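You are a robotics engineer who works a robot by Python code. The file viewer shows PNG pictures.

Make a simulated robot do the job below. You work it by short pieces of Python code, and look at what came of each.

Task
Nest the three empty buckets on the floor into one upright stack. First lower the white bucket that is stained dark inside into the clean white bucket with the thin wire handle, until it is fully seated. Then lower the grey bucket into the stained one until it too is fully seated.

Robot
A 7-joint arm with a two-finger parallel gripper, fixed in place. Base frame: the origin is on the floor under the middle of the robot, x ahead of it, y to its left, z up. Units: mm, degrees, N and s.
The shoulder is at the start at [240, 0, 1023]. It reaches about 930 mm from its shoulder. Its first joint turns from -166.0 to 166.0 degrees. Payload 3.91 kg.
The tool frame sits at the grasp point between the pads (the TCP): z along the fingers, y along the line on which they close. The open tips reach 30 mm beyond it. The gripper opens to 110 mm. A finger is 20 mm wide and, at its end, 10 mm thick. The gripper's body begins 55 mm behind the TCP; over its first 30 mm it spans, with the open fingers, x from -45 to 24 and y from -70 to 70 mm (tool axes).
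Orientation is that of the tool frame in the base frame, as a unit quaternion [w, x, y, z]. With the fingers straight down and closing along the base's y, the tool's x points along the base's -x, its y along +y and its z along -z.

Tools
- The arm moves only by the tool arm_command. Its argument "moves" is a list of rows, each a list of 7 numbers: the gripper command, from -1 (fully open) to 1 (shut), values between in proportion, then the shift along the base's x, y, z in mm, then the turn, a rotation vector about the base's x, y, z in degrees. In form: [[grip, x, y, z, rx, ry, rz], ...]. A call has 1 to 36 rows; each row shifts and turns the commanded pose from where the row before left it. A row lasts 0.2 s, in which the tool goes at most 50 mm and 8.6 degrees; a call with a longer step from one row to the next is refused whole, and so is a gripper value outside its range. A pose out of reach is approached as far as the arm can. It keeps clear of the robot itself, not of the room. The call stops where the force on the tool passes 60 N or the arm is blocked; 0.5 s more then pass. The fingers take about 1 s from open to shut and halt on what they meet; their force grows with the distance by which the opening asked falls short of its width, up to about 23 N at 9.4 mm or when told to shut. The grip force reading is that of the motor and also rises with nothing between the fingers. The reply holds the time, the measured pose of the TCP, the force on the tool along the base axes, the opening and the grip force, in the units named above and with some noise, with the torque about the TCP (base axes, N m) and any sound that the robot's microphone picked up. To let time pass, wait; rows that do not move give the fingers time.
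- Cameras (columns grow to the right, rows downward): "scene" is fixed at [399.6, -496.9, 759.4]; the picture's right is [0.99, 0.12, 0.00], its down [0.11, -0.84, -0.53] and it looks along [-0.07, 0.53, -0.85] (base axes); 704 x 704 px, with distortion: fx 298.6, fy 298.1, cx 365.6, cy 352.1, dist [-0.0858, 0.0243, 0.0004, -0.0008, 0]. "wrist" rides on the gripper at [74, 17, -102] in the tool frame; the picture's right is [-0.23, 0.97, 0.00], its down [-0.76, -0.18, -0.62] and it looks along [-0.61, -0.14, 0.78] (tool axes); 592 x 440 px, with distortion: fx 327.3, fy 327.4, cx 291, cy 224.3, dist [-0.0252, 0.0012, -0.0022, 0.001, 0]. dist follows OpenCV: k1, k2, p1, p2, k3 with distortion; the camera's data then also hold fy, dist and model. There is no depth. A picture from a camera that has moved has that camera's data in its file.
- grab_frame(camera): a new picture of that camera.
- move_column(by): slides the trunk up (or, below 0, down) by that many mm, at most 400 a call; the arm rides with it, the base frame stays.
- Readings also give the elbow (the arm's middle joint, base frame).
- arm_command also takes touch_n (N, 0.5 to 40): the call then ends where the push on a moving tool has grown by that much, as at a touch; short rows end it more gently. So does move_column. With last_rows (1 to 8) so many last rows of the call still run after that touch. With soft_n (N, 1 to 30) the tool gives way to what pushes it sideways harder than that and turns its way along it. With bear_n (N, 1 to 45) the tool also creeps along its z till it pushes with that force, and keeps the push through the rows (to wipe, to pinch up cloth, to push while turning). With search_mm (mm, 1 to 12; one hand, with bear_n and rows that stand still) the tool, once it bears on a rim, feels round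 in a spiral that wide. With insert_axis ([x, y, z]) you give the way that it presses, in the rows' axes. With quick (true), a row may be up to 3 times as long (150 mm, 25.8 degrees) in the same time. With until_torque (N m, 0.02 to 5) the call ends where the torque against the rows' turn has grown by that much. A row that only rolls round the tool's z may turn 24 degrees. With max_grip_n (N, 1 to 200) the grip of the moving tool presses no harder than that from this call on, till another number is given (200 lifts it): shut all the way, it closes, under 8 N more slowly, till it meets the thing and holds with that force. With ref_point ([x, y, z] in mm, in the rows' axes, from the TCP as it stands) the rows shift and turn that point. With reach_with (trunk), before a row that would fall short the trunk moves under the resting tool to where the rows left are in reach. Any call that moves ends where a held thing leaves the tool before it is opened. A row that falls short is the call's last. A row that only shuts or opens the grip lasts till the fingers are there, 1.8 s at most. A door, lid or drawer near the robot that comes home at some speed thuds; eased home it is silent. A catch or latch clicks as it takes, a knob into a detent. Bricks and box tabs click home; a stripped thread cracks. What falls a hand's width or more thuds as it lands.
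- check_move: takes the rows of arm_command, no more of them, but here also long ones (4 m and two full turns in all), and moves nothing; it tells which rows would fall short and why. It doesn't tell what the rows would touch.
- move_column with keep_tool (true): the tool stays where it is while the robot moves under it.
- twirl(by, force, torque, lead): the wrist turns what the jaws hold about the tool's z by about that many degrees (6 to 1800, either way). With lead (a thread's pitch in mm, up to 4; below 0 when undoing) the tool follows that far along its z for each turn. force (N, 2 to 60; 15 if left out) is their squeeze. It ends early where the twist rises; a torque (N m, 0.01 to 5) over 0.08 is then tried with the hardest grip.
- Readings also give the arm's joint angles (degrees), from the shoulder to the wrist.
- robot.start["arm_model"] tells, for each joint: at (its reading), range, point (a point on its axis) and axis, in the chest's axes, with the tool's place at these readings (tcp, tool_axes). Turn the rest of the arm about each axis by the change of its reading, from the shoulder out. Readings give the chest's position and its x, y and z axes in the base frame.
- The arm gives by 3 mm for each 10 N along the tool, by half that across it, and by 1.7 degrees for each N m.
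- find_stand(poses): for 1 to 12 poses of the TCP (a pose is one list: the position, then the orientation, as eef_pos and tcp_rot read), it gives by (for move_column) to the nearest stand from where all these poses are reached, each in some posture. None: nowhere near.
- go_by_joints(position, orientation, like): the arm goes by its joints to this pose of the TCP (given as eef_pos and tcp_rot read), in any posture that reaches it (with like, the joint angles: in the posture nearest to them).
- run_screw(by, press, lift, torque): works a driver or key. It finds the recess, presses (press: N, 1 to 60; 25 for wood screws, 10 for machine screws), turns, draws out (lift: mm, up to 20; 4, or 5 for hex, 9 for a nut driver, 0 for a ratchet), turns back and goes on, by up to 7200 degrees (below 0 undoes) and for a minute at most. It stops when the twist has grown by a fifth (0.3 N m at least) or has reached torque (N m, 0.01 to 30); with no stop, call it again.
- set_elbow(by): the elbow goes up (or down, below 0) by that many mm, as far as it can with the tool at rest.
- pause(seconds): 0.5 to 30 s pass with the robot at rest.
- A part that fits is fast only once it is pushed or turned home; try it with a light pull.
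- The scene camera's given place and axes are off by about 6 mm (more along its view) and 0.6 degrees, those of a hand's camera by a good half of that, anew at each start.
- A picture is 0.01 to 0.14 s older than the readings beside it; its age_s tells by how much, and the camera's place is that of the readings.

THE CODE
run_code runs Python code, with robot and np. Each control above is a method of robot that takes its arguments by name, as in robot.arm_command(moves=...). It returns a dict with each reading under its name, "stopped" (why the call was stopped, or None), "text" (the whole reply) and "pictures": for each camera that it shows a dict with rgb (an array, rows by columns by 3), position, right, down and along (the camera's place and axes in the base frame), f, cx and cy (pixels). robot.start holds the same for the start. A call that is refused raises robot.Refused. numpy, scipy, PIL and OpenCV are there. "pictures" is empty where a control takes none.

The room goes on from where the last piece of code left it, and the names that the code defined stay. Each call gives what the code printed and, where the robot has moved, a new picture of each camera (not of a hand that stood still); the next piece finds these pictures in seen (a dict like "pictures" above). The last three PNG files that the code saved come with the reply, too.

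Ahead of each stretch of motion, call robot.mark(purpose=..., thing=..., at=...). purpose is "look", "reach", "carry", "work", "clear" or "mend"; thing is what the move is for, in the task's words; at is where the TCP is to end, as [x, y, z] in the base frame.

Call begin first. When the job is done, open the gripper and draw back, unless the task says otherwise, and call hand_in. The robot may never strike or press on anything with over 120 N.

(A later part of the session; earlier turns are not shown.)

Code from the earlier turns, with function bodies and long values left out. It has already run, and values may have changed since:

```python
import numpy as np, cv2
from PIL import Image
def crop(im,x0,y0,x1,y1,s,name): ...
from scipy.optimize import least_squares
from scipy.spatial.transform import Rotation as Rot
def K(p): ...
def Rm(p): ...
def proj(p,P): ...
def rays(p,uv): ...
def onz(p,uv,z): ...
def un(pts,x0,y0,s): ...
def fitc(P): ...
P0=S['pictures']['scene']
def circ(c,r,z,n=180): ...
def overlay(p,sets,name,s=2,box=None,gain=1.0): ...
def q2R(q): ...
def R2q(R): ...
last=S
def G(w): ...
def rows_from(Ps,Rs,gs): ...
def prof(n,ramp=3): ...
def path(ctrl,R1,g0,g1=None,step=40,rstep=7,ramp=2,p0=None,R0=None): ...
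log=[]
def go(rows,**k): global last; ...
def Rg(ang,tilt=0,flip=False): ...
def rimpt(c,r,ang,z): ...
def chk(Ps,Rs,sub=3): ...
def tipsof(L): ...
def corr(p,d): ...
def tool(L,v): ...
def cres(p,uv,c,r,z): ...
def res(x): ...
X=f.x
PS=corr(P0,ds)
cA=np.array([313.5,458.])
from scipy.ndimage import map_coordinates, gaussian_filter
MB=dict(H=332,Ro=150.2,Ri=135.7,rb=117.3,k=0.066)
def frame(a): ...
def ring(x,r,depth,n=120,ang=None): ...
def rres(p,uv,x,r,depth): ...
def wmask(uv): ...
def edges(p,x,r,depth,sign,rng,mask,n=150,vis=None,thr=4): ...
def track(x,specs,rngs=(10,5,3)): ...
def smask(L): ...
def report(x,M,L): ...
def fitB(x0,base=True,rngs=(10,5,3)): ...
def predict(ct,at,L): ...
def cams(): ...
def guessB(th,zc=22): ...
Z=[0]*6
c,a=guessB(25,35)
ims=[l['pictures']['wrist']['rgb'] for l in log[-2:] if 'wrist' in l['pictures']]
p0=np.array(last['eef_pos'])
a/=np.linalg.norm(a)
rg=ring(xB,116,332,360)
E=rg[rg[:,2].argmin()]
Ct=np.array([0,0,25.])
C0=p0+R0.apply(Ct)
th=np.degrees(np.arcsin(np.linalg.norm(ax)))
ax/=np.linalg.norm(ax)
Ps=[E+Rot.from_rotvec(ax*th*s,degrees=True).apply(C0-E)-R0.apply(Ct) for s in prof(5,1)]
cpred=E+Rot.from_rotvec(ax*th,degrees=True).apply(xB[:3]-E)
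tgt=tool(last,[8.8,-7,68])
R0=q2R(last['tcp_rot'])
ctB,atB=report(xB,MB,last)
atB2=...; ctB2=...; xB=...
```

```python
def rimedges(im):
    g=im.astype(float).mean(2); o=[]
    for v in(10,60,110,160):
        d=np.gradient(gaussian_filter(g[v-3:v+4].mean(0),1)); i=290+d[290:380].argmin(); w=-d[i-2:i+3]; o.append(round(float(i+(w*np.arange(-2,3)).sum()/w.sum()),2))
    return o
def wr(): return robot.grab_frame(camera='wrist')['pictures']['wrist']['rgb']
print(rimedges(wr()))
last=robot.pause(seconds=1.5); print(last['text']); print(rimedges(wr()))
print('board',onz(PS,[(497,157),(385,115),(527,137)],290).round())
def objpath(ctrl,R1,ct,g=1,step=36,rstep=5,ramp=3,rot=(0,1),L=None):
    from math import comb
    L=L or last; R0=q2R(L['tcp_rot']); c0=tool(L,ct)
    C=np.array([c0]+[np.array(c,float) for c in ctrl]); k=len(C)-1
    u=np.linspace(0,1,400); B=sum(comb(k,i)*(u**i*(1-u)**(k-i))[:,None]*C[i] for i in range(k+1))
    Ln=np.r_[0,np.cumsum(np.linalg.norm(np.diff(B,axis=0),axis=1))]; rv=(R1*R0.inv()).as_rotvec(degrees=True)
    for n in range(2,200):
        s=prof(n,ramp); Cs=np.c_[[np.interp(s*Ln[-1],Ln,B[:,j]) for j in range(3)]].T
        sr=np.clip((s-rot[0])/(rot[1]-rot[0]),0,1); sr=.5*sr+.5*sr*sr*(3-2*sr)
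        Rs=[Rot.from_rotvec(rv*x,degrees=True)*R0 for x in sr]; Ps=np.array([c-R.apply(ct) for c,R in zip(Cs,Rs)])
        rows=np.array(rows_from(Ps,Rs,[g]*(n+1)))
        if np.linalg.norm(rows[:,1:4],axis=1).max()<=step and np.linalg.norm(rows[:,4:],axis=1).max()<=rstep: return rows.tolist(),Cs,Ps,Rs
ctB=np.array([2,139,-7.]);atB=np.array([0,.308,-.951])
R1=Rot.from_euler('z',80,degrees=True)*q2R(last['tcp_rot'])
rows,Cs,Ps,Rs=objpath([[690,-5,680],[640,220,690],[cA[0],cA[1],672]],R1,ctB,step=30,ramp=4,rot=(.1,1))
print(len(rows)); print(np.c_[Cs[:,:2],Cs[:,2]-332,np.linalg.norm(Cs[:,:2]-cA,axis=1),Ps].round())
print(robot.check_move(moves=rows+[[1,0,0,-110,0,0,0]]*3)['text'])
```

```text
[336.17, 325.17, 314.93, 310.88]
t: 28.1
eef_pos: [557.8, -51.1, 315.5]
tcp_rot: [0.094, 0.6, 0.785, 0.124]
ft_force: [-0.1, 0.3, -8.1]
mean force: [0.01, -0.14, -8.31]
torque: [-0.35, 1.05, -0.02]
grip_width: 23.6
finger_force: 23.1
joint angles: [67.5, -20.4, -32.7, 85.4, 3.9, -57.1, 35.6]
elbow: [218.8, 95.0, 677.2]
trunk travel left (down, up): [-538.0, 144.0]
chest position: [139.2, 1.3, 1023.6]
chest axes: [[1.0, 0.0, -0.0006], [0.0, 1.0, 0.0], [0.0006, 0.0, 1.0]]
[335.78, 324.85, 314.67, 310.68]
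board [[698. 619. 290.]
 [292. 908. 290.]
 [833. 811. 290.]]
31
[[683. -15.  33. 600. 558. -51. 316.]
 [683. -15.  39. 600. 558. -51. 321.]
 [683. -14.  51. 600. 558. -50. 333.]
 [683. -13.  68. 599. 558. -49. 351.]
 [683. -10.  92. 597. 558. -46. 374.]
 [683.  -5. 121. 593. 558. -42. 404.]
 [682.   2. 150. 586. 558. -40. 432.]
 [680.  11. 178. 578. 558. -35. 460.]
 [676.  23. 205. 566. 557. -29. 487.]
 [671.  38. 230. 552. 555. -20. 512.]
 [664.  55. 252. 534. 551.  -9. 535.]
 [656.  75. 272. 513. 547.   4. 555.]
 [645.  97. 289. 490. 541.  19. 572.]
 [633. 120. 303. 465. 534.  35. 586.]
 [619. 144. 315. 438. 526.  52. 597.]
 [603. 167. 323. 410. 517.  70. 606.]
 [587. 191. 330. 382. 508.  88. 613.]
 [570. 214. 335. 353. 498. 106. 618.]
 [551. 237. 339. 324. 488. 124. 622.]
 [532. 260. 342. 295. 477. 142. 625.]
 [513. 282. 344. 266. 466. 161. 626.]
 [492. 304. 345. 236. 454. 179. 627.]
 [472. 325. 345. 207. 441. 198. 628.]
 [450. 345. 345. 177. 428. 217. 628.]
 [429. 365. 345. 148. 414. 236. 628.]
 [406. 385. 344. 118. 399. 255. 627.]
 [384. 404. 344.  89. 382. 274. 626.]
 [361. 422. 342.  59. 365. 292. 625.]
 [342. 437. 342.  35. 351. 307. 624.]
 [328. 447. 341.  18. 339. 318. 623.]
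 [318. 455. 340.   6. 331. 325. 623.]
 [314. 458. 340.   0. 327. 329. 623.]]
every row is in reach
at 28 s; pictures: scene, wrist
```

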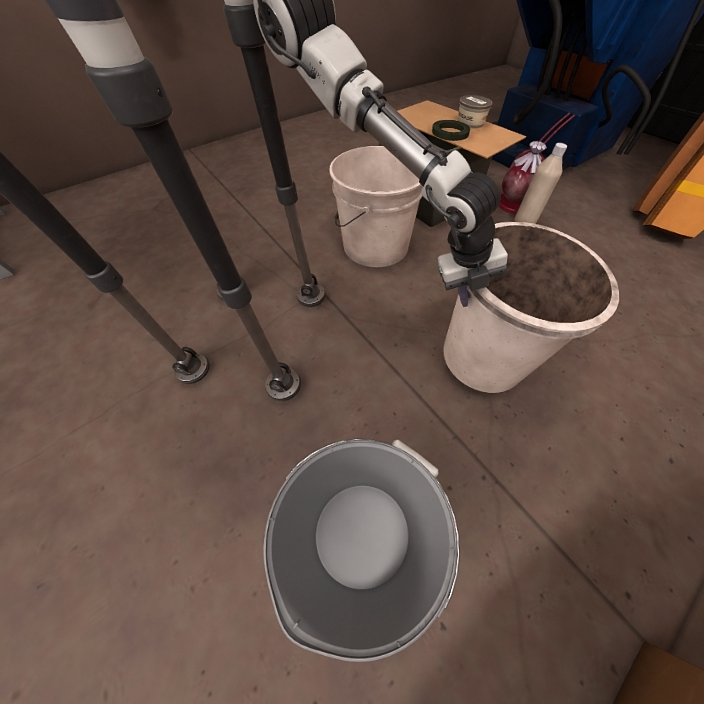

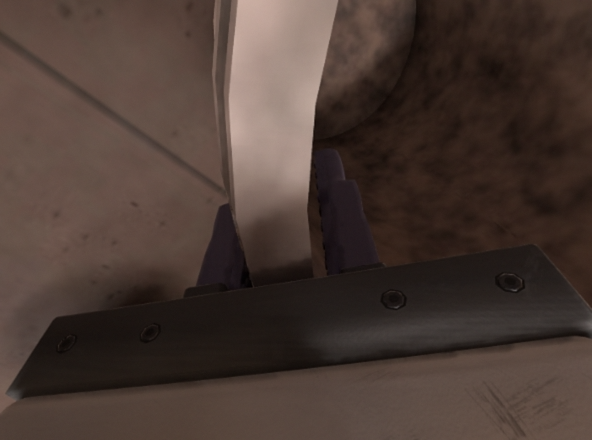

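```python
def flow(i0,i1):
    o=[]
    for (x0,y0,x1,y1) in((400,30,580,210),(340,5,410,120),(225,60,330,200)):
        a=cv2.cvtColor(i0,cv2.COLOR_RGB2GRAY)[y0:y1,x0:x1].astype(np.float32);b=cv2.cvtColor(i1,cv2.COLOR_RGB2GRAY)[y0:y1,x0:x1].astype(np.float32)
        try: o.append(cv2.findTransformECC(a,b,np.eye(2,3,dtype=np.float32),cv2.MOTION_TRANSLATION)[1][:,2].round(2).tolist())
        except Exception as e: o.append(None)
    return o
i0=wr()
go([[1,0,0,dz,0,0,0] for dz in(15,30,15)])
i1=wr(); print(rimedges(i1),flow(i0,i1))
xB=fitB(predict(ctB2,atB2,last),rngs=(12,8,5,3)); report(xB,MB,last)
```

```text
t: 29.2
eef_pos: [558.7, -50.4, 374.1]
tcp_rot: [0.094, 0.6, 0.785, 0.124]
ft_force: [-0.6, -0.8, -8.9]
torque: [-0.37, 1.05, 0.0]
grip_width: 23.8
finger_force: 23.3
joint angles: [65.6, -24.3, -31.6, 98.1, 1.9, -66.1, 36.6]
elbow: [205.5, 119.0, 682.8]
joints allow a turn about the tool's z of: [210.0, -120.0]
trunk travel left (down, up): [-538.0, 144.0]
chest position: [139.1, 1.3, 1023.6]
chest axes: [[1.0, 0.0, -0.0006], [0.0, 1.0, 0.0], [0.0006, 0.0, 1.0]]
[326.34, 317.13, 308.82, 306.79] [[-0.550000011920929, -7.369999885559082], [-2.5, -4.110000133514404], [-4.679999828338623, -3.190000057220459]]
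n [100, 9, 38] med 0.27
rim c [680.   -7.2 422.1] base c [677.3  -9.8  90.1] tilt 0.6 lowest 88.7
in tool [  9.9 136.9  -6.2] [ 0.007  0.317 -0.948] [ 0.4 18.5]
at 29 s; pictures: scene, wrist, a.png, b.png
```

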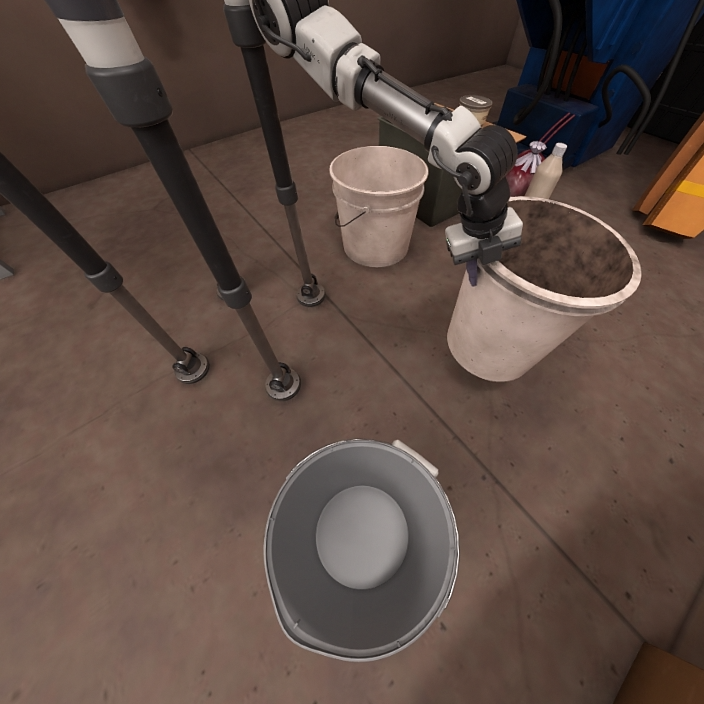

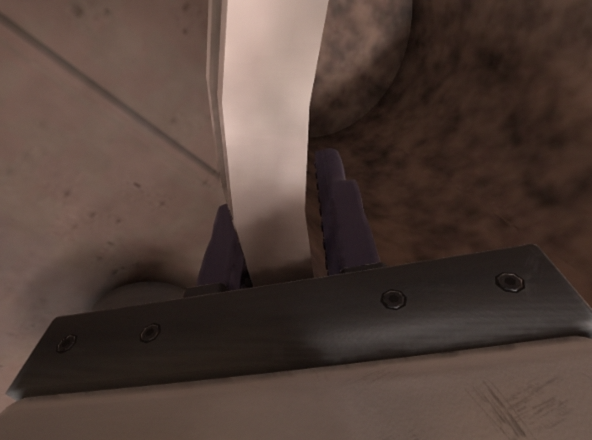

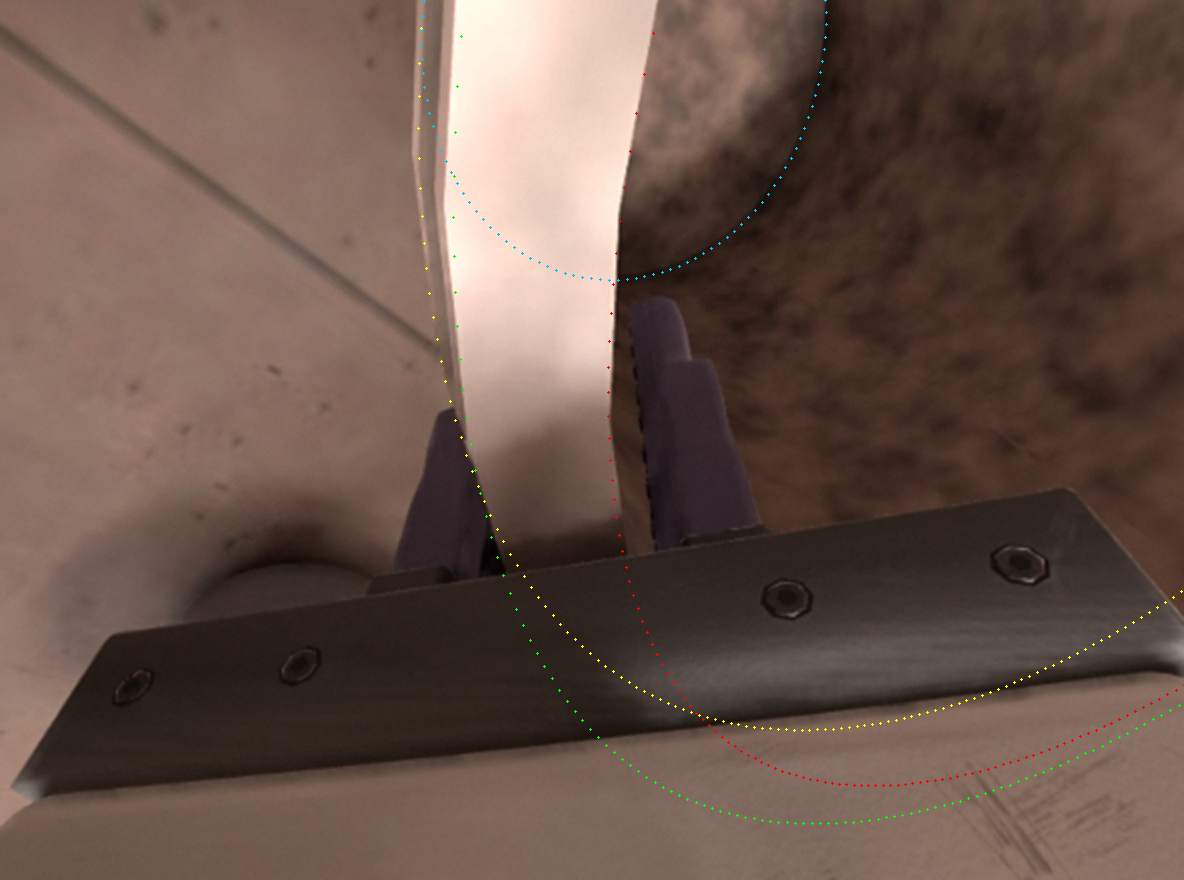

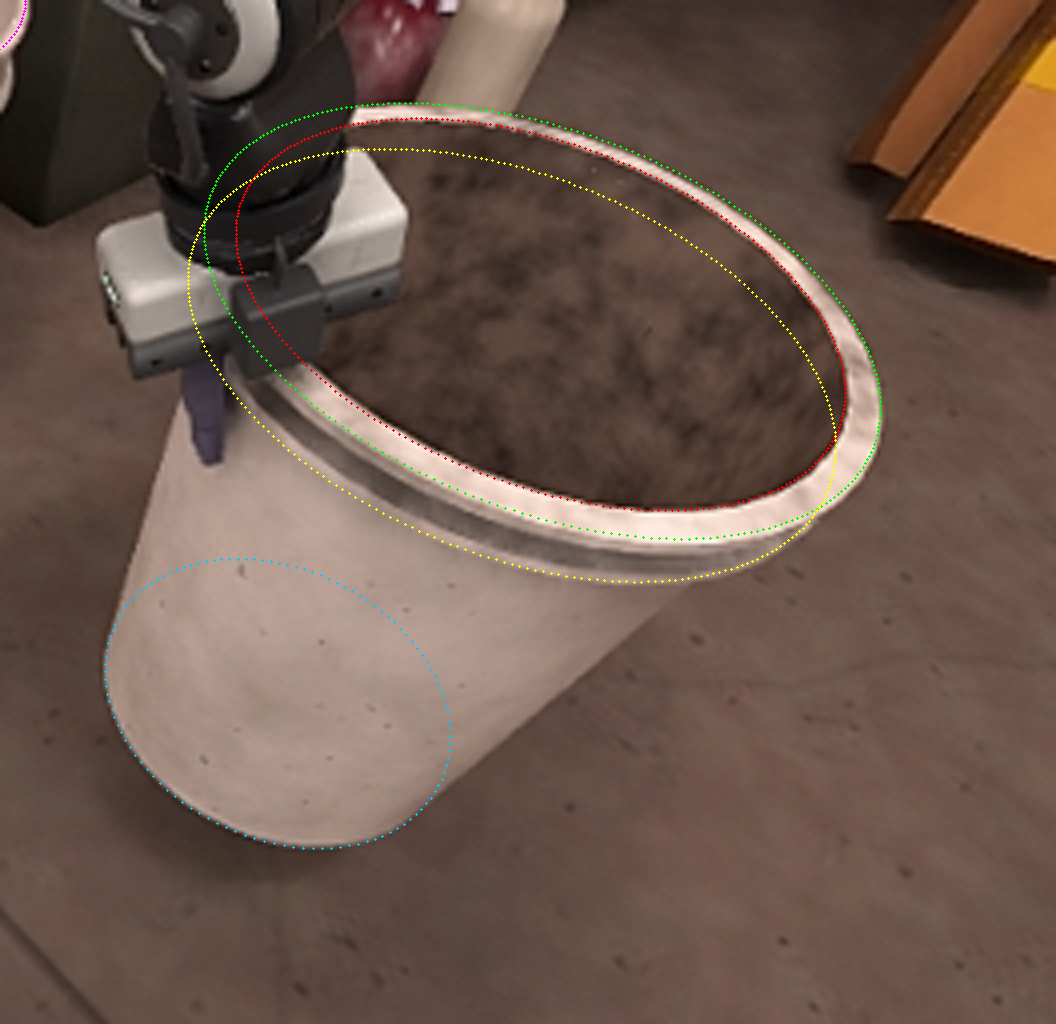

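```python
ctB=np.array([10,137.5,-6.2]);atB=np.array([0.007,.317,-.948])
R1=Rot.from_euler('z',78,degrees=True)*q2R(last['tcp_rot'])
rows,Cs,Ps,Rs=objpath([[685,10,680],[630,225,690],[cA[0],cA[1],666]],R1,ctB,step=28,ramp=4,rot=(.05,1))
print(len(rows)); d=np.linalg.norm(Cs[:,:2]-cA,axis=1); print((Cs[d<340,2]-332).min())
t=robot.check_move(moves=rows+[[1,0,0,-110,0,0,0]]*3)['text'];print(t)
if t.startswith('every'):
    robot.mark(purpose='carry',thing='white bucket stained dark inside',at=[float(Ps[-1][0]),float(Ps[-1][1]),290.])
    i0=wr(); go(rows); i1=wr(); print(rimedges(i0),rimedges(i1),flow(i0,i1))
    p,w=cams(); x=predict(ctB,atB,last); report(x,MB,last)
    sets=[ring(x,150.2,0,300),ring(x,135.7,0,300),ring(x,117.3,329),ring(x,150.2,26,300),circ(cA,149,299),circ(cA,124,3)]
    overlay(w,sets,'a.png',2,gain=1.4); overlay(p,sets,'b.png',4,(280,0,490,280))
```

```text
30
334.0
would fall short: row 20, 21, 22, 23, 24, 25, 26, 27, 28, 29, 30, 31, 32, 33 (row 20: the arm would meet the robot's body; short by 11.0 mm and 2.0 degrees; the last pose is in reach with the trunk moved by 50.0 mm; with reach_with the robot looks for a place from which the rows are in reach)
at 29 s; pictures: scene, wrist
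```

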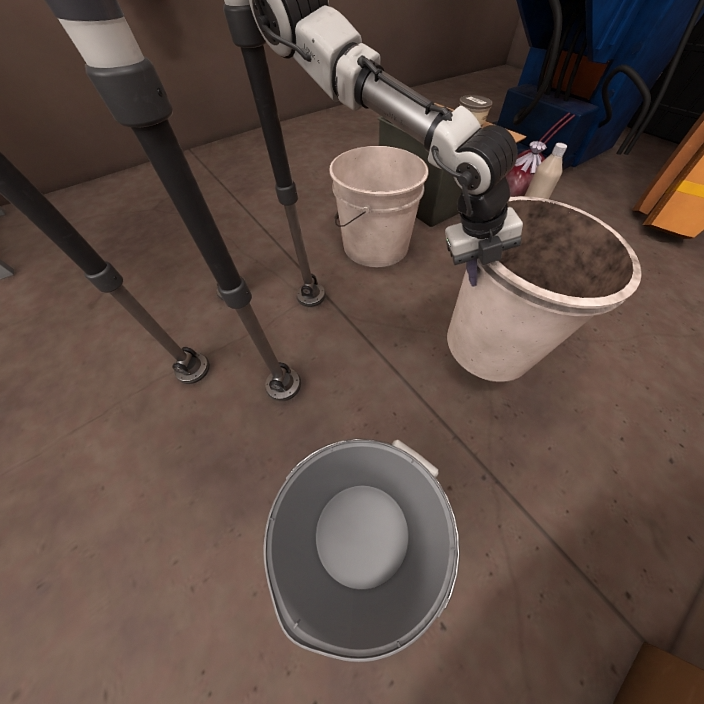

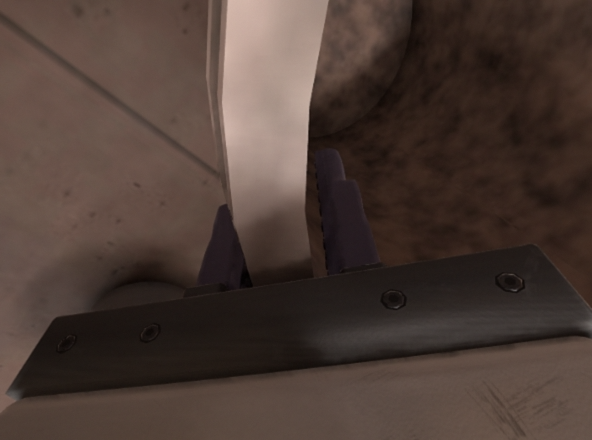

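```python
for yaw in(45,60,78,95,110):
  for nm,ctrl in(('mid',[[720,20,670],[680,300,690]]),('wide',[[770,30,660],[720,380,695]])):
    for rot in((.05,1),(.35,1)):
      R1=Rot.from_euler('z',yaw,degrees=True)*q2R(last['tcp_rot'])
      rows,Cs,Ps,Rs=objpath(ctrl+[[cA[0],cA[1],666]],R1,ctB,step=34,ramp=4,rot=rot,rstep=8)
      if len(rows)>33: print(yaw,nm,rot,'long');continue
      print(yaw,nm,rot,len(rows),robot.check_move(moves=rows+[[1,0,0,-110,0,0,0]]*3)['text'][:150])
```

```text
45 mid (0.05, 1) 26 would fall short: row 15, 16, 17, 18, 19, 20, 21, 22, 23, 24, 25, 26, 27, 28, 29 (row 15: the arm would meet the robot's body; short by 15.0 mm and 1.
45 mid (0.35, 1) 27 would fall short: row 14, 15, 16, 17, 18, 19, 20, 21, 22, 23, 24, 25, 26, 27, 28, 29, 30 (row 14: the arm would meet the robot's body; short by 17.0 m
45 wide (0.05, 1) 27 would fall short: row 16, 17, 18, 19, 20, 21, 22, 23, 24, 25, 26, 27, 28, 29, 30 (row 16: the arm would meet the robot's body; short by 10.0 mm and 1.
45 wide (0.35, 1) 28 would fall short: row 16, 17, 18, 19, 20, 21, 22, 23, 24, 25, 26, 27, 28, 29, 30, 31 (row 16: the arm would meet the robot's body; short by 27.0 mm an
60 mid (0.05, 1) 26 would fall short: row 16, 17, 18, 19, 20, 21, 22, 23, 24, 25, 26, 27, 28, 29 (row 16: the arm would meet the robot's body; short by 7.0 mm and 1.0 deg
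60 mid (0.35, 1) 27 would fall short: row 14, 15, 16, 17, 18, 19, 20, 21, 22, 23, 24, 25, 26, 27, 28, 29, 30 (row 14: the arm would meet the robot's body; short by 10.0 m
60 wide (0.05, 1) 27 would fall short: row 18, 30 (row 18: the arm would meet the robot's body; short by 29.0 mm and 3.0 degrees; no clear posture reaches the last pose fr
60 wide (0.35, 1) 28 would fall short: row 16, 17, 18, 19, 20, 21, 22, 23, 24, 25, 26, 27, 28, 29, 30, 31 (row 16: the arm would meet the robot's body; short by 23.0 mm an
78 mid (0.05, 1) 26 would fall short: row 18, 19, 20, 21, 22, 23, 24, 25, 26, 27, 28, 29 (row 18: the arm would meet the robot's body; short by 9.0 mm and 1.0 degrees; th
78 mid (0.35, 1) 27 would fall short: row 15, 16, 17, 18, 19, 20, 21, 22, 23, 24, 25, 26, 27, 28, 29, 30 (row 15: the arm would meet the robot's body; short by 10.0 mm an
78 wide (0.05, 1) 27 would fall short: row 21 (row 21: the arm would meet the robot's body; short by 17.0 mm and 2.0 degrees; the last pose is in reach with the trunk move
78 wide (0.35, 1) 28 would fall short: row 31 (row 31: the arm would meet the robot's body; short by 22.0 mm and 0.0 degrees; the last pose is in reach with the trunk move
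95 mid (0.05, 1) 26 would fall short: row 27 (row 27: the arm would meet the robot's body; short by 93.0 mm and 0.0 degrees; another posture of the arm reaches the last p
95 mid (0.35, 1) 27 would fall short: row 17, 18, 19, 20, 21, 22, 23, 24, 25, 26, 27, 28, 29, 30 (row 17: the arm would meet the robot's body; short by 5.0 mm and 2.0 deg
95 wide (0.05, 1) 27 would fall short: row 28 (row 28: the arm would meet the robot's body; short by 97.0 mm and 0.0 degrees; another posture of the arm reaches the last p
95 wide (0.35, 1) 28 would fall short: row 20, 21, 22, 23, 24, 25, 26, 27, 28, 29, 30, 31 (row 20: the arm would meet the robot's body; short by 8.0 mm and 3.0 degrees; an
110 mid (0.05, 1) 26 every row is in reach
110 mid (0.35, 1) 31 would fall short: row 26, 27, 28, 29, 30, 31, 32, 33, 34 (row 26: the arm would meet the robot's body; short by 23.0 mm and 6.0 degrees; another postu
110 wide (0.05, 1) 27 every row is in reach
110 wide (0.35, 1) 31 every row is in reach
at 29 s; pictures: scene, wrist
```

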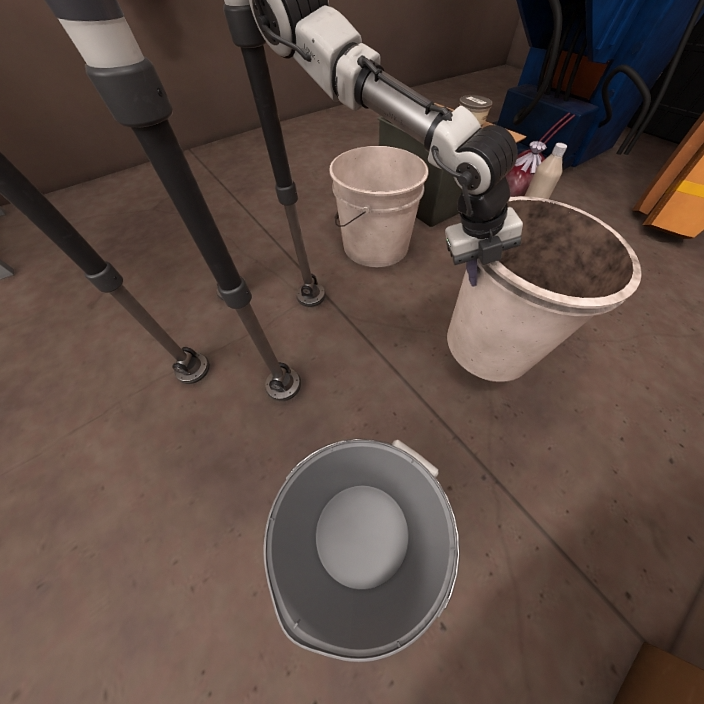

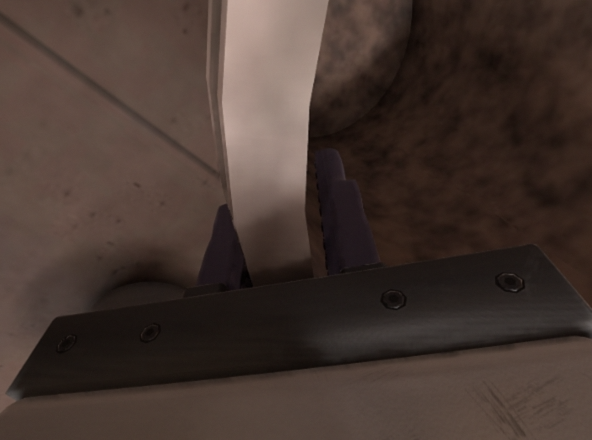

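```python
ok={}
for yaw in(112,130,120):
    R1=Rot.from_euler('z',yaw,degrees=True)*q2R(last['tcp_rot'])
    rows,Cs,Ps,Rs=objpath([[720,20,675],[680,300,690],[cA[0],cA[1],666]],R1,ctB,step=30,ramp=4,rot=(0.02,1),rstep=6)
    ok[yaw]=robot.check_move(moves=rows+[[1,0,0,-110,0,0,0]]*3)['text']; print(yaw,len(rows),ok[yaw])
d=np.linalg.norm(Cs[:,:2]-cA,axis=1); print((Cs[d<340,2]-332).min())
def viewB():
    global p,w
    p,w=cams(); x=predict(ctB,atB,last); report(x,MB,last)
    sets=[ring(x,150.2,0,300),ring(x,135.7,0,300),ring(x,117.3,329),ring(x,150.2,26,300),circ(cA,149,299),circ(cA,124,3)]
    overlay(w,sets,'a.png',2,gain=1.4); overlay(p,sets,'b.png',4,(280,0,490,280))
if ok[120].startswith('every'):
    robot.mark(purpose='carry',thing='white bucket stained dark inside',at=[float(Ps[-1][0]),float(Ps[-1][1]),290.])
    i0=wr(); go(rows); i1=wr(); print(rimedges(i0),rimedges(i1),flow(i0,i1)); viewB()
```

```text
112 29 every row is in reach
130 32 every row is in reach
120 30 would fall short: row 27, 28, 29, 30, 31 (row 27: the arm would meet the robot's body; short by 11.0 mm and 1.0 degrees; another posture of the arm reaches the last pose; with reach_with the robot looks for a place from which the rows are in reach)
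334.0
at 29 s; pictures: scene, wrist
```

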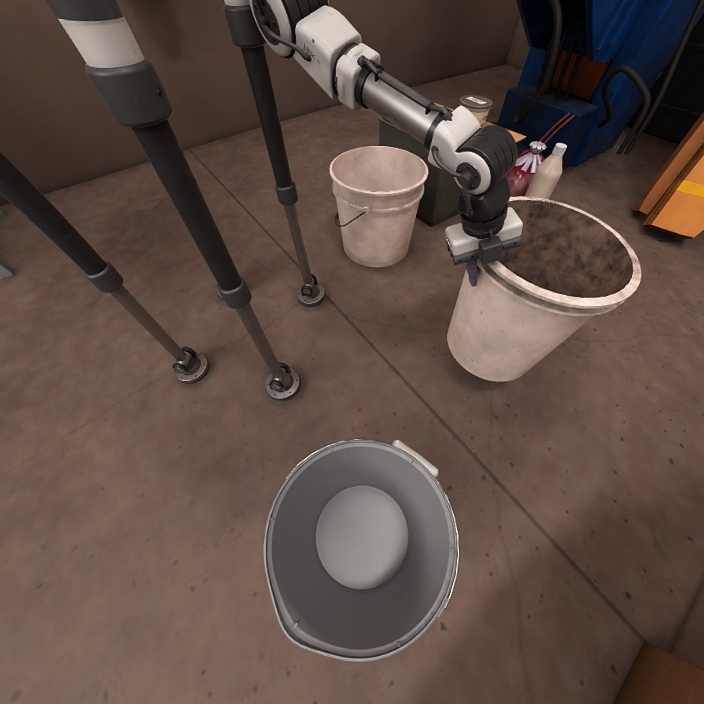

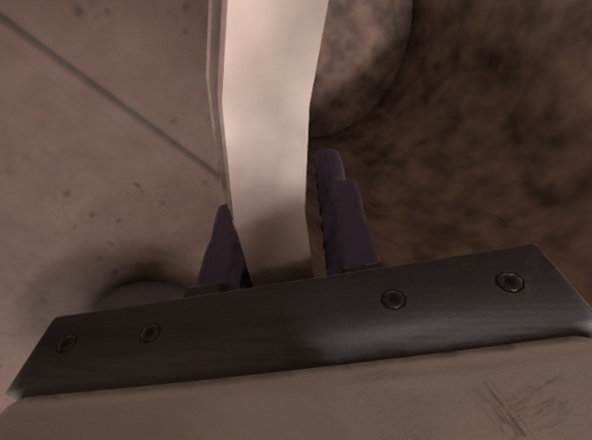

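```python
for nm,ctrl in(('mid',[[720,20,675],[680,300,690]]),('wide',[[790,30,665],[730,390,695]])):
  for yaw in(105,112,120,126,132,138,144,150):
      R1=Rot.from_euler('z',yaw,degrees=True)*q2R(last['tcp_rot'])
      rows,Cs,Ps,Rs=objpath(ctrl+[[cA[0],cA[1],666]],R1,ctB,step=33,ramp=4,rot=(0,1),rstep=7.5)
      k=min(36-len(rows),8)
      print(yaw,nm,len(rows),robot.check_move(moves=rows+[[1,0,0,-330/k,0,0,0]]*k)['text'][:150])
```

```text
105 mid 27 every row is in reach
112 mid 27 every row is in reach
120 mid 27 would fall short: row 25, 26, 27 (row 25: the arm would meet the robot's body; short by 16.0 mm and 2.0 degrees; another posture of the arm reaches th
126 mid 27 would fall short: row 26 (row 26: the arm would meet the robot's body; short by 14.0 mm and 1.0 degrees; another posture of the arm reaches the last p
132 mid 28 every row is in reach
138 mid 28 every row is in reach
144 mid 29 every row is in reach
150 mid 30 would fall short: row 36 (row 36: the arm is stretched; short by 11.0 mm and 0.0 degrees; the last pose is in reach with the trunk moved by -100.0 mm;
105 wide 28 every row is in reach
112 wide 28 every row is in reach
120 wide 28 every row is in reach
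126 wide 28 every row is in reach
132 wide 28 every row is in reach
138 wide 28 every row is in reach
144 wide 29 every row is in reach
150 wide 30 would fall short: row 36 (row 36: the arm is stretched; short by 12.0 mm and 0.0 degrees; the last pose is in reach with the trunk moved by -100.0 mm;
at 29 s; pictures: scene, wrist
```

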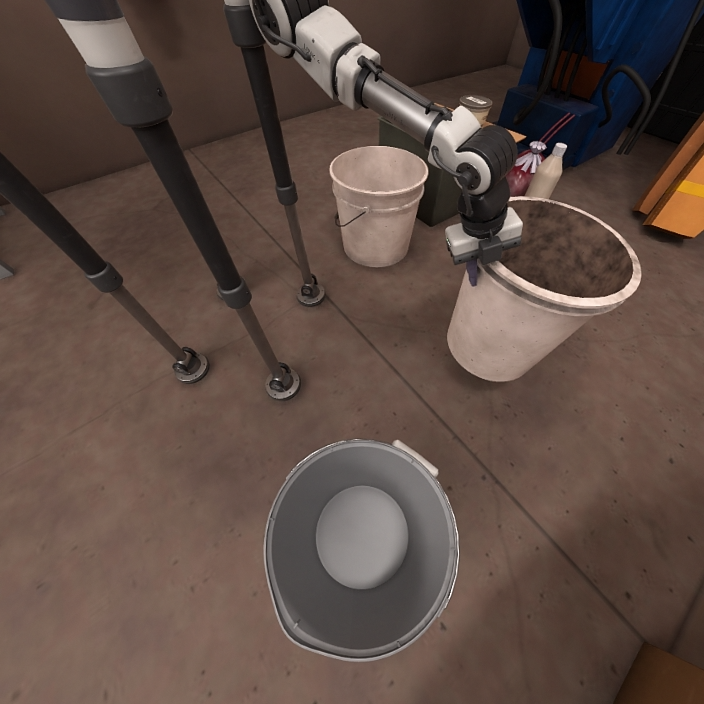

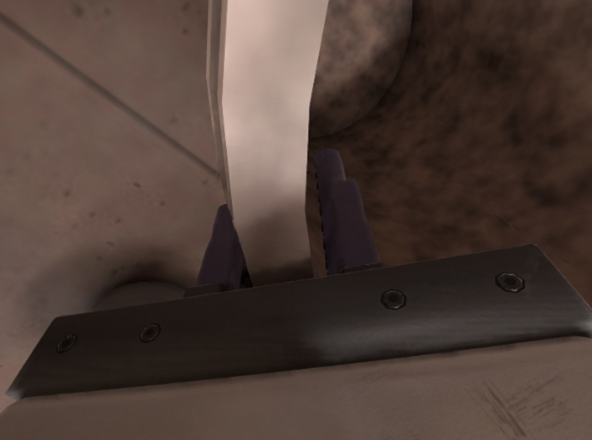

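```python
R1=Rot.from_euler('z',126,degrees=True)*q2R(last['tcp_rot'])
rows,Cs,Ps,Rs=objpath([[790,30,665],[730,390,695],[cA[0],cA[1],666]],R1,ctB,step=33,ramp=4,rot=(0,1),rstep=7.5)
d=np.linalg.norm(Cs[:,:2]-cA,axis=1); print((Cs[d<340,2]-332).min())
robot.mark(purpose='carry',thing='white bucket stained dark inside',at=[float(Ps[-1][0]),float(Ps[-1][1]),290.])
i0=wr(); go(rows); i1=wr(); print(rimedges(i0),rimedges(i1),flow(i0,i1)); viewB()
```

```text
334.0
t: 35.4
eef_pos: [422.7, 383.4, 617.6]
tcp_rot: [-0.066, -0.428, 0.891, 0.14]
ft_force: [0.4, 0.1, -8.6]
torque: [-0.59, -0.9, 0.0]
grip_width: 24.1
finger_force: 23.6
joint angles: [8.7, 22.6, -77.6, 111.2, 40.6, -105.1, 32.8]
elbow: [389.8, 12.3, 691.7]
joints allow a turn about the tool's z of: [150.0, -230.0]
trunk travel left (down, up): [-538.0, 144.0]
chest position: [138.9, 1.6, 1023.7]
chest axes: [[1.0, 0.0, -0.0003], [0.0, 1.0, -0.0004], [0.0003, 0.0004, 1.0]]
[326.36, 317.13, 308.82, 306.78] [315.82, 308.75, 301.76, 301.8] [[-0.36000001430511475, -9.600000381469727], [0.8799999952316284, 0.17000000178813934], [-6.769999980926514, 11.75]]
rim c [315.7 456.2 665.5] base c [320.7 456.1 333.5] tilt 0.9 lowest 331.8
in tool [ 10.  137.5  -6.2] [ 0.007  0.317 -0.948] [ 0.4 18.5]
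at 35 s; pictures: scene, wrist, a.png, b.png
```

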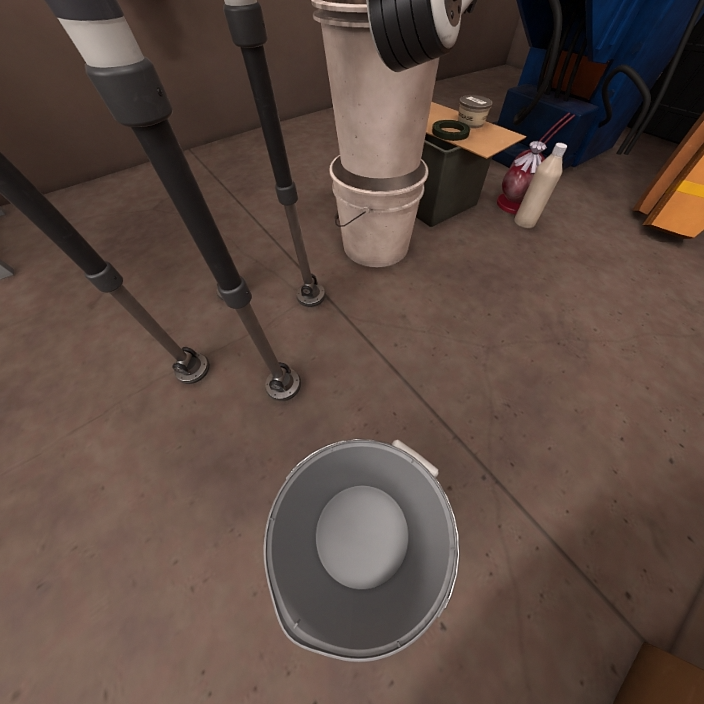

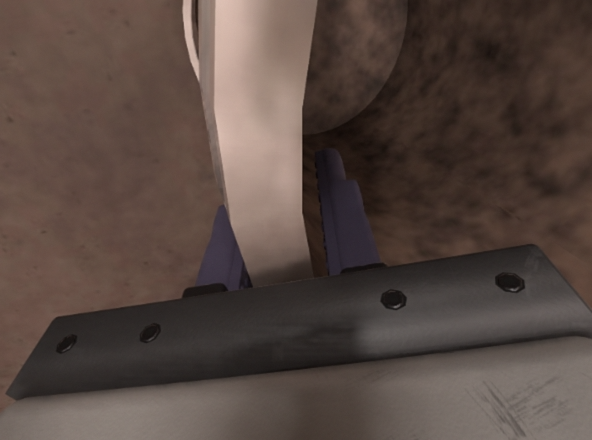

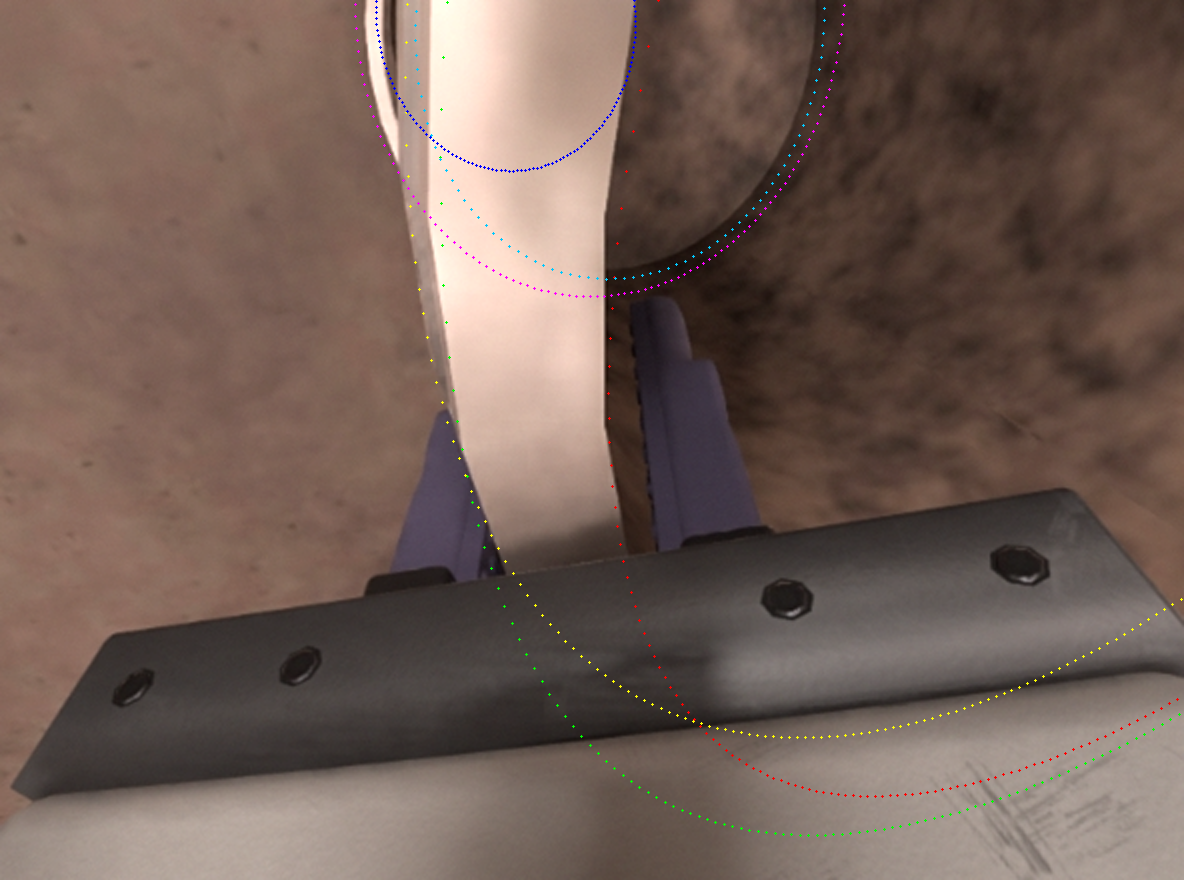

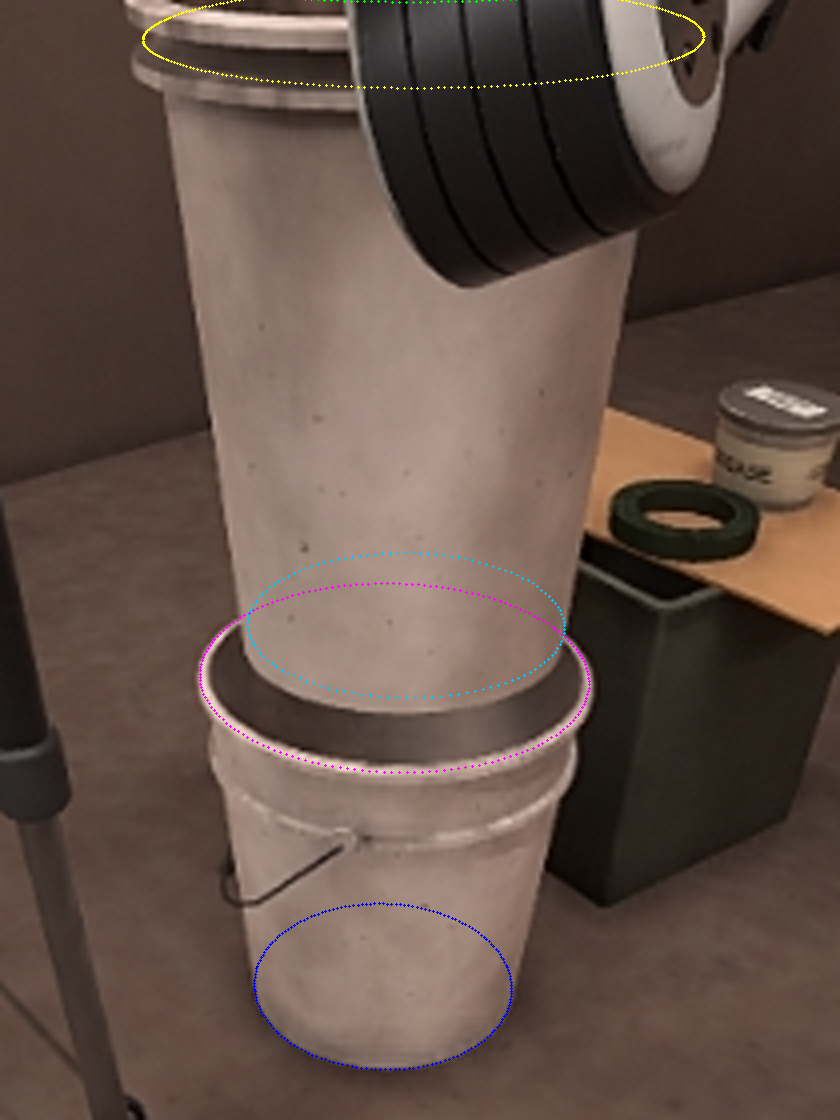

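```python
W2=seen['wrist'];P2=seen['scene'];L2=last
S2_base=un([(246,660),(270,685),(320,703),(400,714),(470,708),(530,690),(562,660)],280,0,4)
S2_rib=un([(135,78),(165,93),(230,104),(300,109),(350,111)],280,0,4)
W2_in=un([(634,5),(620,110),(605,215),(605,320),(606,425),(627,550)],0,0,2)
W2_base=un([(816,5),(805,90),(770,170),(715,235),(650,265)],0,0,2)
W2_Ao=un([(364,5),(369,70),(385,125),(397,160)],0,0,2); W2_Ai=un([(381,5),(385,65),(396,115)],0,0,2)
A_far=un([(76,280),(100,225),(180,150),(300,105),(450,87),(600,100),(740,145),(840,222),(867,290)],320,135,8)
A_in=un([(99,280),(125,340),(200,398),(320,440),(470,456),(620,445),(760,395),(830,335),(847,290)],320,135,8)
A_b2=un([(200,940),(260,1005),(350,1045),(450,1059),(560,1043),(640,1000),(695,935)],320,135,8)
def res2(x):
    o=[res(x[:24])]; p=corr(P0,x[:6]); w=corr(W2,x[6:12]); xb=x[24:29]; ca=x[29:31]; Ha,Ao,Ai,ra=x[31:35]
    o+=[rres(p,S2_base,xb,x[17],x[14]-3)/.5,rres(p,S2_rib,xb,x[15]+.5,28)/.6,rres(w,W2_in,xb,x[16],0)/2,rres(w,W2_base,xb,117.3,329)/1.5]
    o+=[cres(w,W2_Ao,ca,Ao,Ha-2),cres(w,W2_Ai,ca,Ai,Ha),cres(p,A_far,ca,Ao,Ha-1)/.5,cres(p,A_in,ca,Ai,Ha)/.5,cres(p,A_b2,ca,ra,3)/.5]
    R=q2R(L2['tcp_rot']); ct=R.inv().apply(xb[:3]-L2['eef_pos'])
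    o+=[(ct-[14.5,136.6,-5])/[2,1,1.2]]
    return np.concatenate(o)
f2=least_squares(res2,np.r_[X,predict(ctB,atB,L2),cA,299,149,141,124],x_scale='jac'); X2=f2.x
np.set_printoptions(suppress=True)
print(X2.round(2),np.sqrt(np.mean(f2.fun**2))); print(np.sqrt(np.diag(np.linalg.inv(f2.jac.T@f2.jac))).round(2)); print(f2.fun[-60:].round(1))
report(X2[24:29],MB,L2)
x=X2[24:29]; sets=[ring(x,150.2,0,300),ring(x,135.7,0,300),ring(x,117.3,329),ring(x,150.2,28,300),circ(X2[29:31],X2[32],X2[31]),circ(X2[29:31],X2[34],3)]
overlay(corr(W2,X2[6:12]),sets,'a.png',2,gain=1.4); overlay(corr(P2,X2[:6]),sets,'b.png',4,(280,0,490,280))
```

```text
[   1.52   -0.96    5.13    0.06    0.23    0.47   -0.03   -1.     -1.99
    0.23   -0.04   -0.09  864.69   24.39  332.92  150.58  135.97  119.18
  394.33 -496.6   260.92  139.4   104.52    9.39  311.48  452.38  663.45
   -0.02    0.01  312.05  465.6   300.31  152.34  144.45  124.45] 0.6641764267352832
[1.57 1.39 1.26 0.1  0.11 0.1  0.49 0.48 0.82 0.09 0.11 0.13 0.57 0.73
 0.62 0.55 0.51 0.79 1.27 1.08 1.15 0.58 0.63 0.37 0.82 0.9  0.9  0.
 0.   1.   1.49 1.18 0.73 0.7  1.31]
[ 0.1 -0.6 -1.2 -1.4 -0.  -0.4 -0.5 -1.6 -1.  -1.1 -0.2  0.4  0.7  0.5
  0.   0.4 -0.7  0.5 -0.1  0.2 -0.5 -0.7 -0.7 -1.5 -0.3 -0.8 -0.4  1.
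  0.2 -0.4  0.3  0.7 -0.1  2.   0.5 -0.3 -0.8 -0.8 -0.6 -0.2 -0.7  0.5
  0.  -0.4 -0.5 -0.1 -0.3  0.3 -0.2 -0.7 -1.2 -0.7 -0.4 -0.3  0.2  1.4
  0.9  0.6  1.1  0.9]
rim c [311.5 452.4 663.5] base c [319.6 448.8 331.6] tilt 1.5 lowest 328.4
in tool [ 15.6 137.7  -4. ] [ 0.005  0.33  -0.944] [ 0.3 19.3]
at 35 s; pictures: a.png, b.png
```

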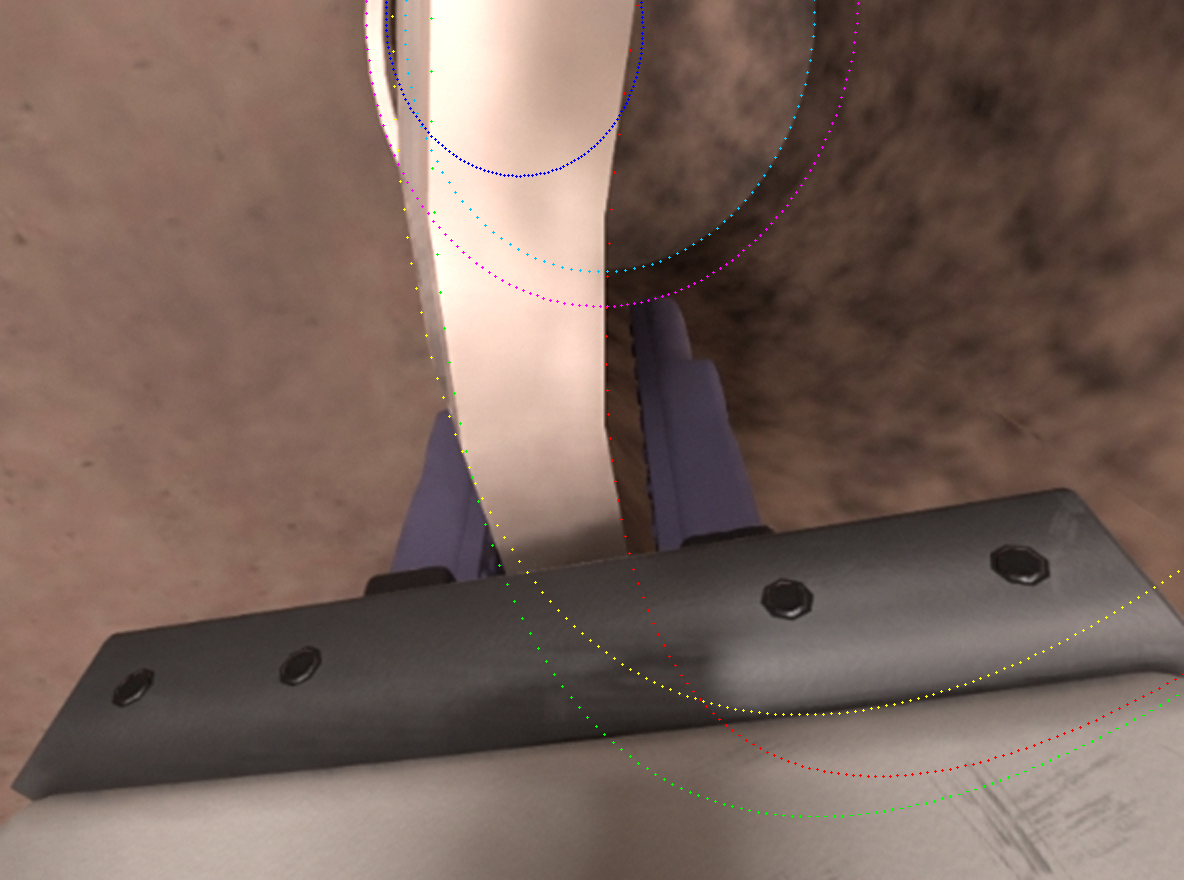

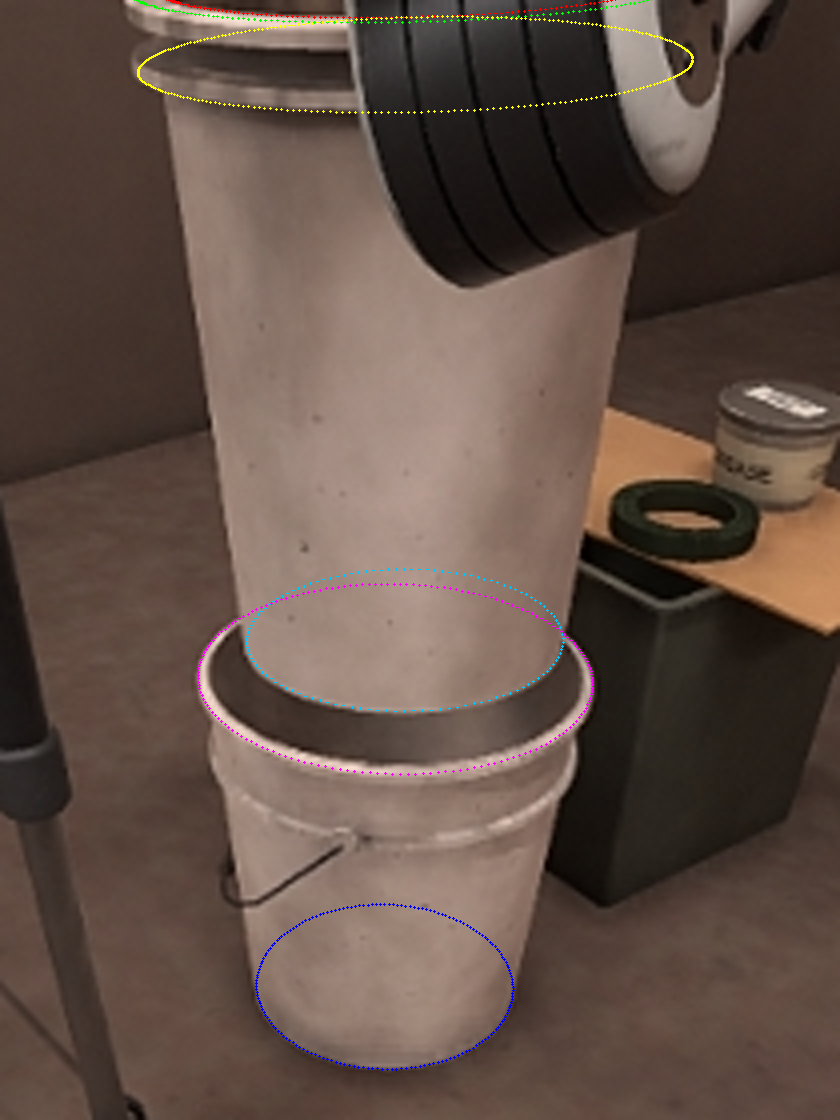

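```python
ds,dw=X2[:6],X2[6:12]; PS=corr(P0,ds); cA=X2[29:31].copy(); cC=X2[18:20].copy()
ctB,atB=report(X2[24:29],MB,L2)
R0=q2R(last['tcp_rot']); a=R0.apply(atB); R1=Rot.from_rotvec(np.cross(a,[0,0,1]))*R0
c0=tool(last,ctB); Ps=[];Rs=[]
s=prof(14,3)
for i,x in enumerate(s):
    u=min(1,i/4); u=u*u*(3-2*u); R=Rot.from_rotvec(np.cross(a,[0,0,1])*u)*R0
    c=np.r_[c0[:2]+(cA-c0[:2])*u,c0[2]+(420-c0[2])*x]; Ps.append(c-R.apply(ctB));Rs.append(R)
rows=rows_from(Ps,Rs,[1]*len(Ps)); print(np.round(rows,1))
t=robot.check_move(moves=rows)['text'];print(t)
def viewB(box=(300,60,480,280),s=5):
    global p,w
    p,w=cams(); x=predict(ctB,atB,last); report(x,MB,last)
    sets=[ring(x,150.4,0,300),ring(x,135.8,0,300),ring(x,117.3,329),ring(x,150.4,28,300),circ(cA,152.3,300),circ(cA,124.4,3)]
    overlay(w,sets,'a.png',2,gain=1.4); overlay(p,[q[::3] for q in sets],'b.png',s,box,gain=1.2)
if t.startswith('every'):
    go(rows); print(rimedges(wr())); viewB()
```

```text
rim c [311.5 452.4 663.5] base c [319.6 448.8 331.6] tilt 1.5 lowest 328.4
in tool [ 15.6 137.7  -4. ] [ 0.005  0.33  -0.944] [ 0.3 19.3]
[[  1.   -0.1   2.1  -6.1   0.1   0.2   0. ]
 [  1.   -0.2   4.7 -12.3   0.2   0.5   0. ]
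 [  1.   -0.2   4.7 -17.8   0.2   0.5  -0. ]
 [  1.   -0.1   2.1 -22.7   0.1   0.2   0. ]
 [  1.    0.    0.  -22.1   0.    0.    0. ]
 [  1.    0.    0.  -22.1   0.    0.    0. ]
 [  1.    0.    0.  -22.1   0.    0.    0. ]
 [  1.    0.    0.  -22.1   0.    0.    0. ]
 [  1.    0.    0.  -22.1   0.    0.    0. ]
 [  1.    0.    0.  -22.1   0.    0.    0. ]
 [  1.    0.    0.  -22.1   0.    0.    0. ]
 [  1.    0.    0.  -16.6   0.    0.    0. ]
 [  1.    0.    0.  -11.1   0.    0.    0. ]
 [  1.    0.    0.   -5.5   0.    0.    0. ]]
every row is in reach
t: 38.7
eef_pos: [421.3, 397.9, 371.2]
tcp_rot: [-0.077, -0.426, 0.889, 0.148]
ft_force: [-0.4, -0.2, -8.7]
torque: [-0.57, -0.9, 0.0]
grip_width: 24.1
finger_force: 23.7
joint angles: [-0.4, 18.7, -77.7, 71.0, 38.0, -70.2, 16.0]
elbow: [362.8, 36.7, 683.8]
joints allow a turn about the tool's z of: [160.0, -210.0]
trunk travel left (down, up): [-538.0, 144.0]
chest position: [138.9, 1.6, 1023.7]
chest axes: [[1.0, 0.0, -0.0003], [0.0, 1.0, -0.0004], [0.0003, 0.0004, 1.0]]
[315.83, 308.76, 301.79, 301.81]
rim c [311.4 466.6 420.4] base c [310.4 464.7  88.4] tilt 0.4 lowest 87.7
in tool [ 15.6 137.7  -4. ] [ 0.005  0.33  -0.944] [ 0.3 19.3]
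at 39 s; pictures: scene, wrist, a.png, b.png
```

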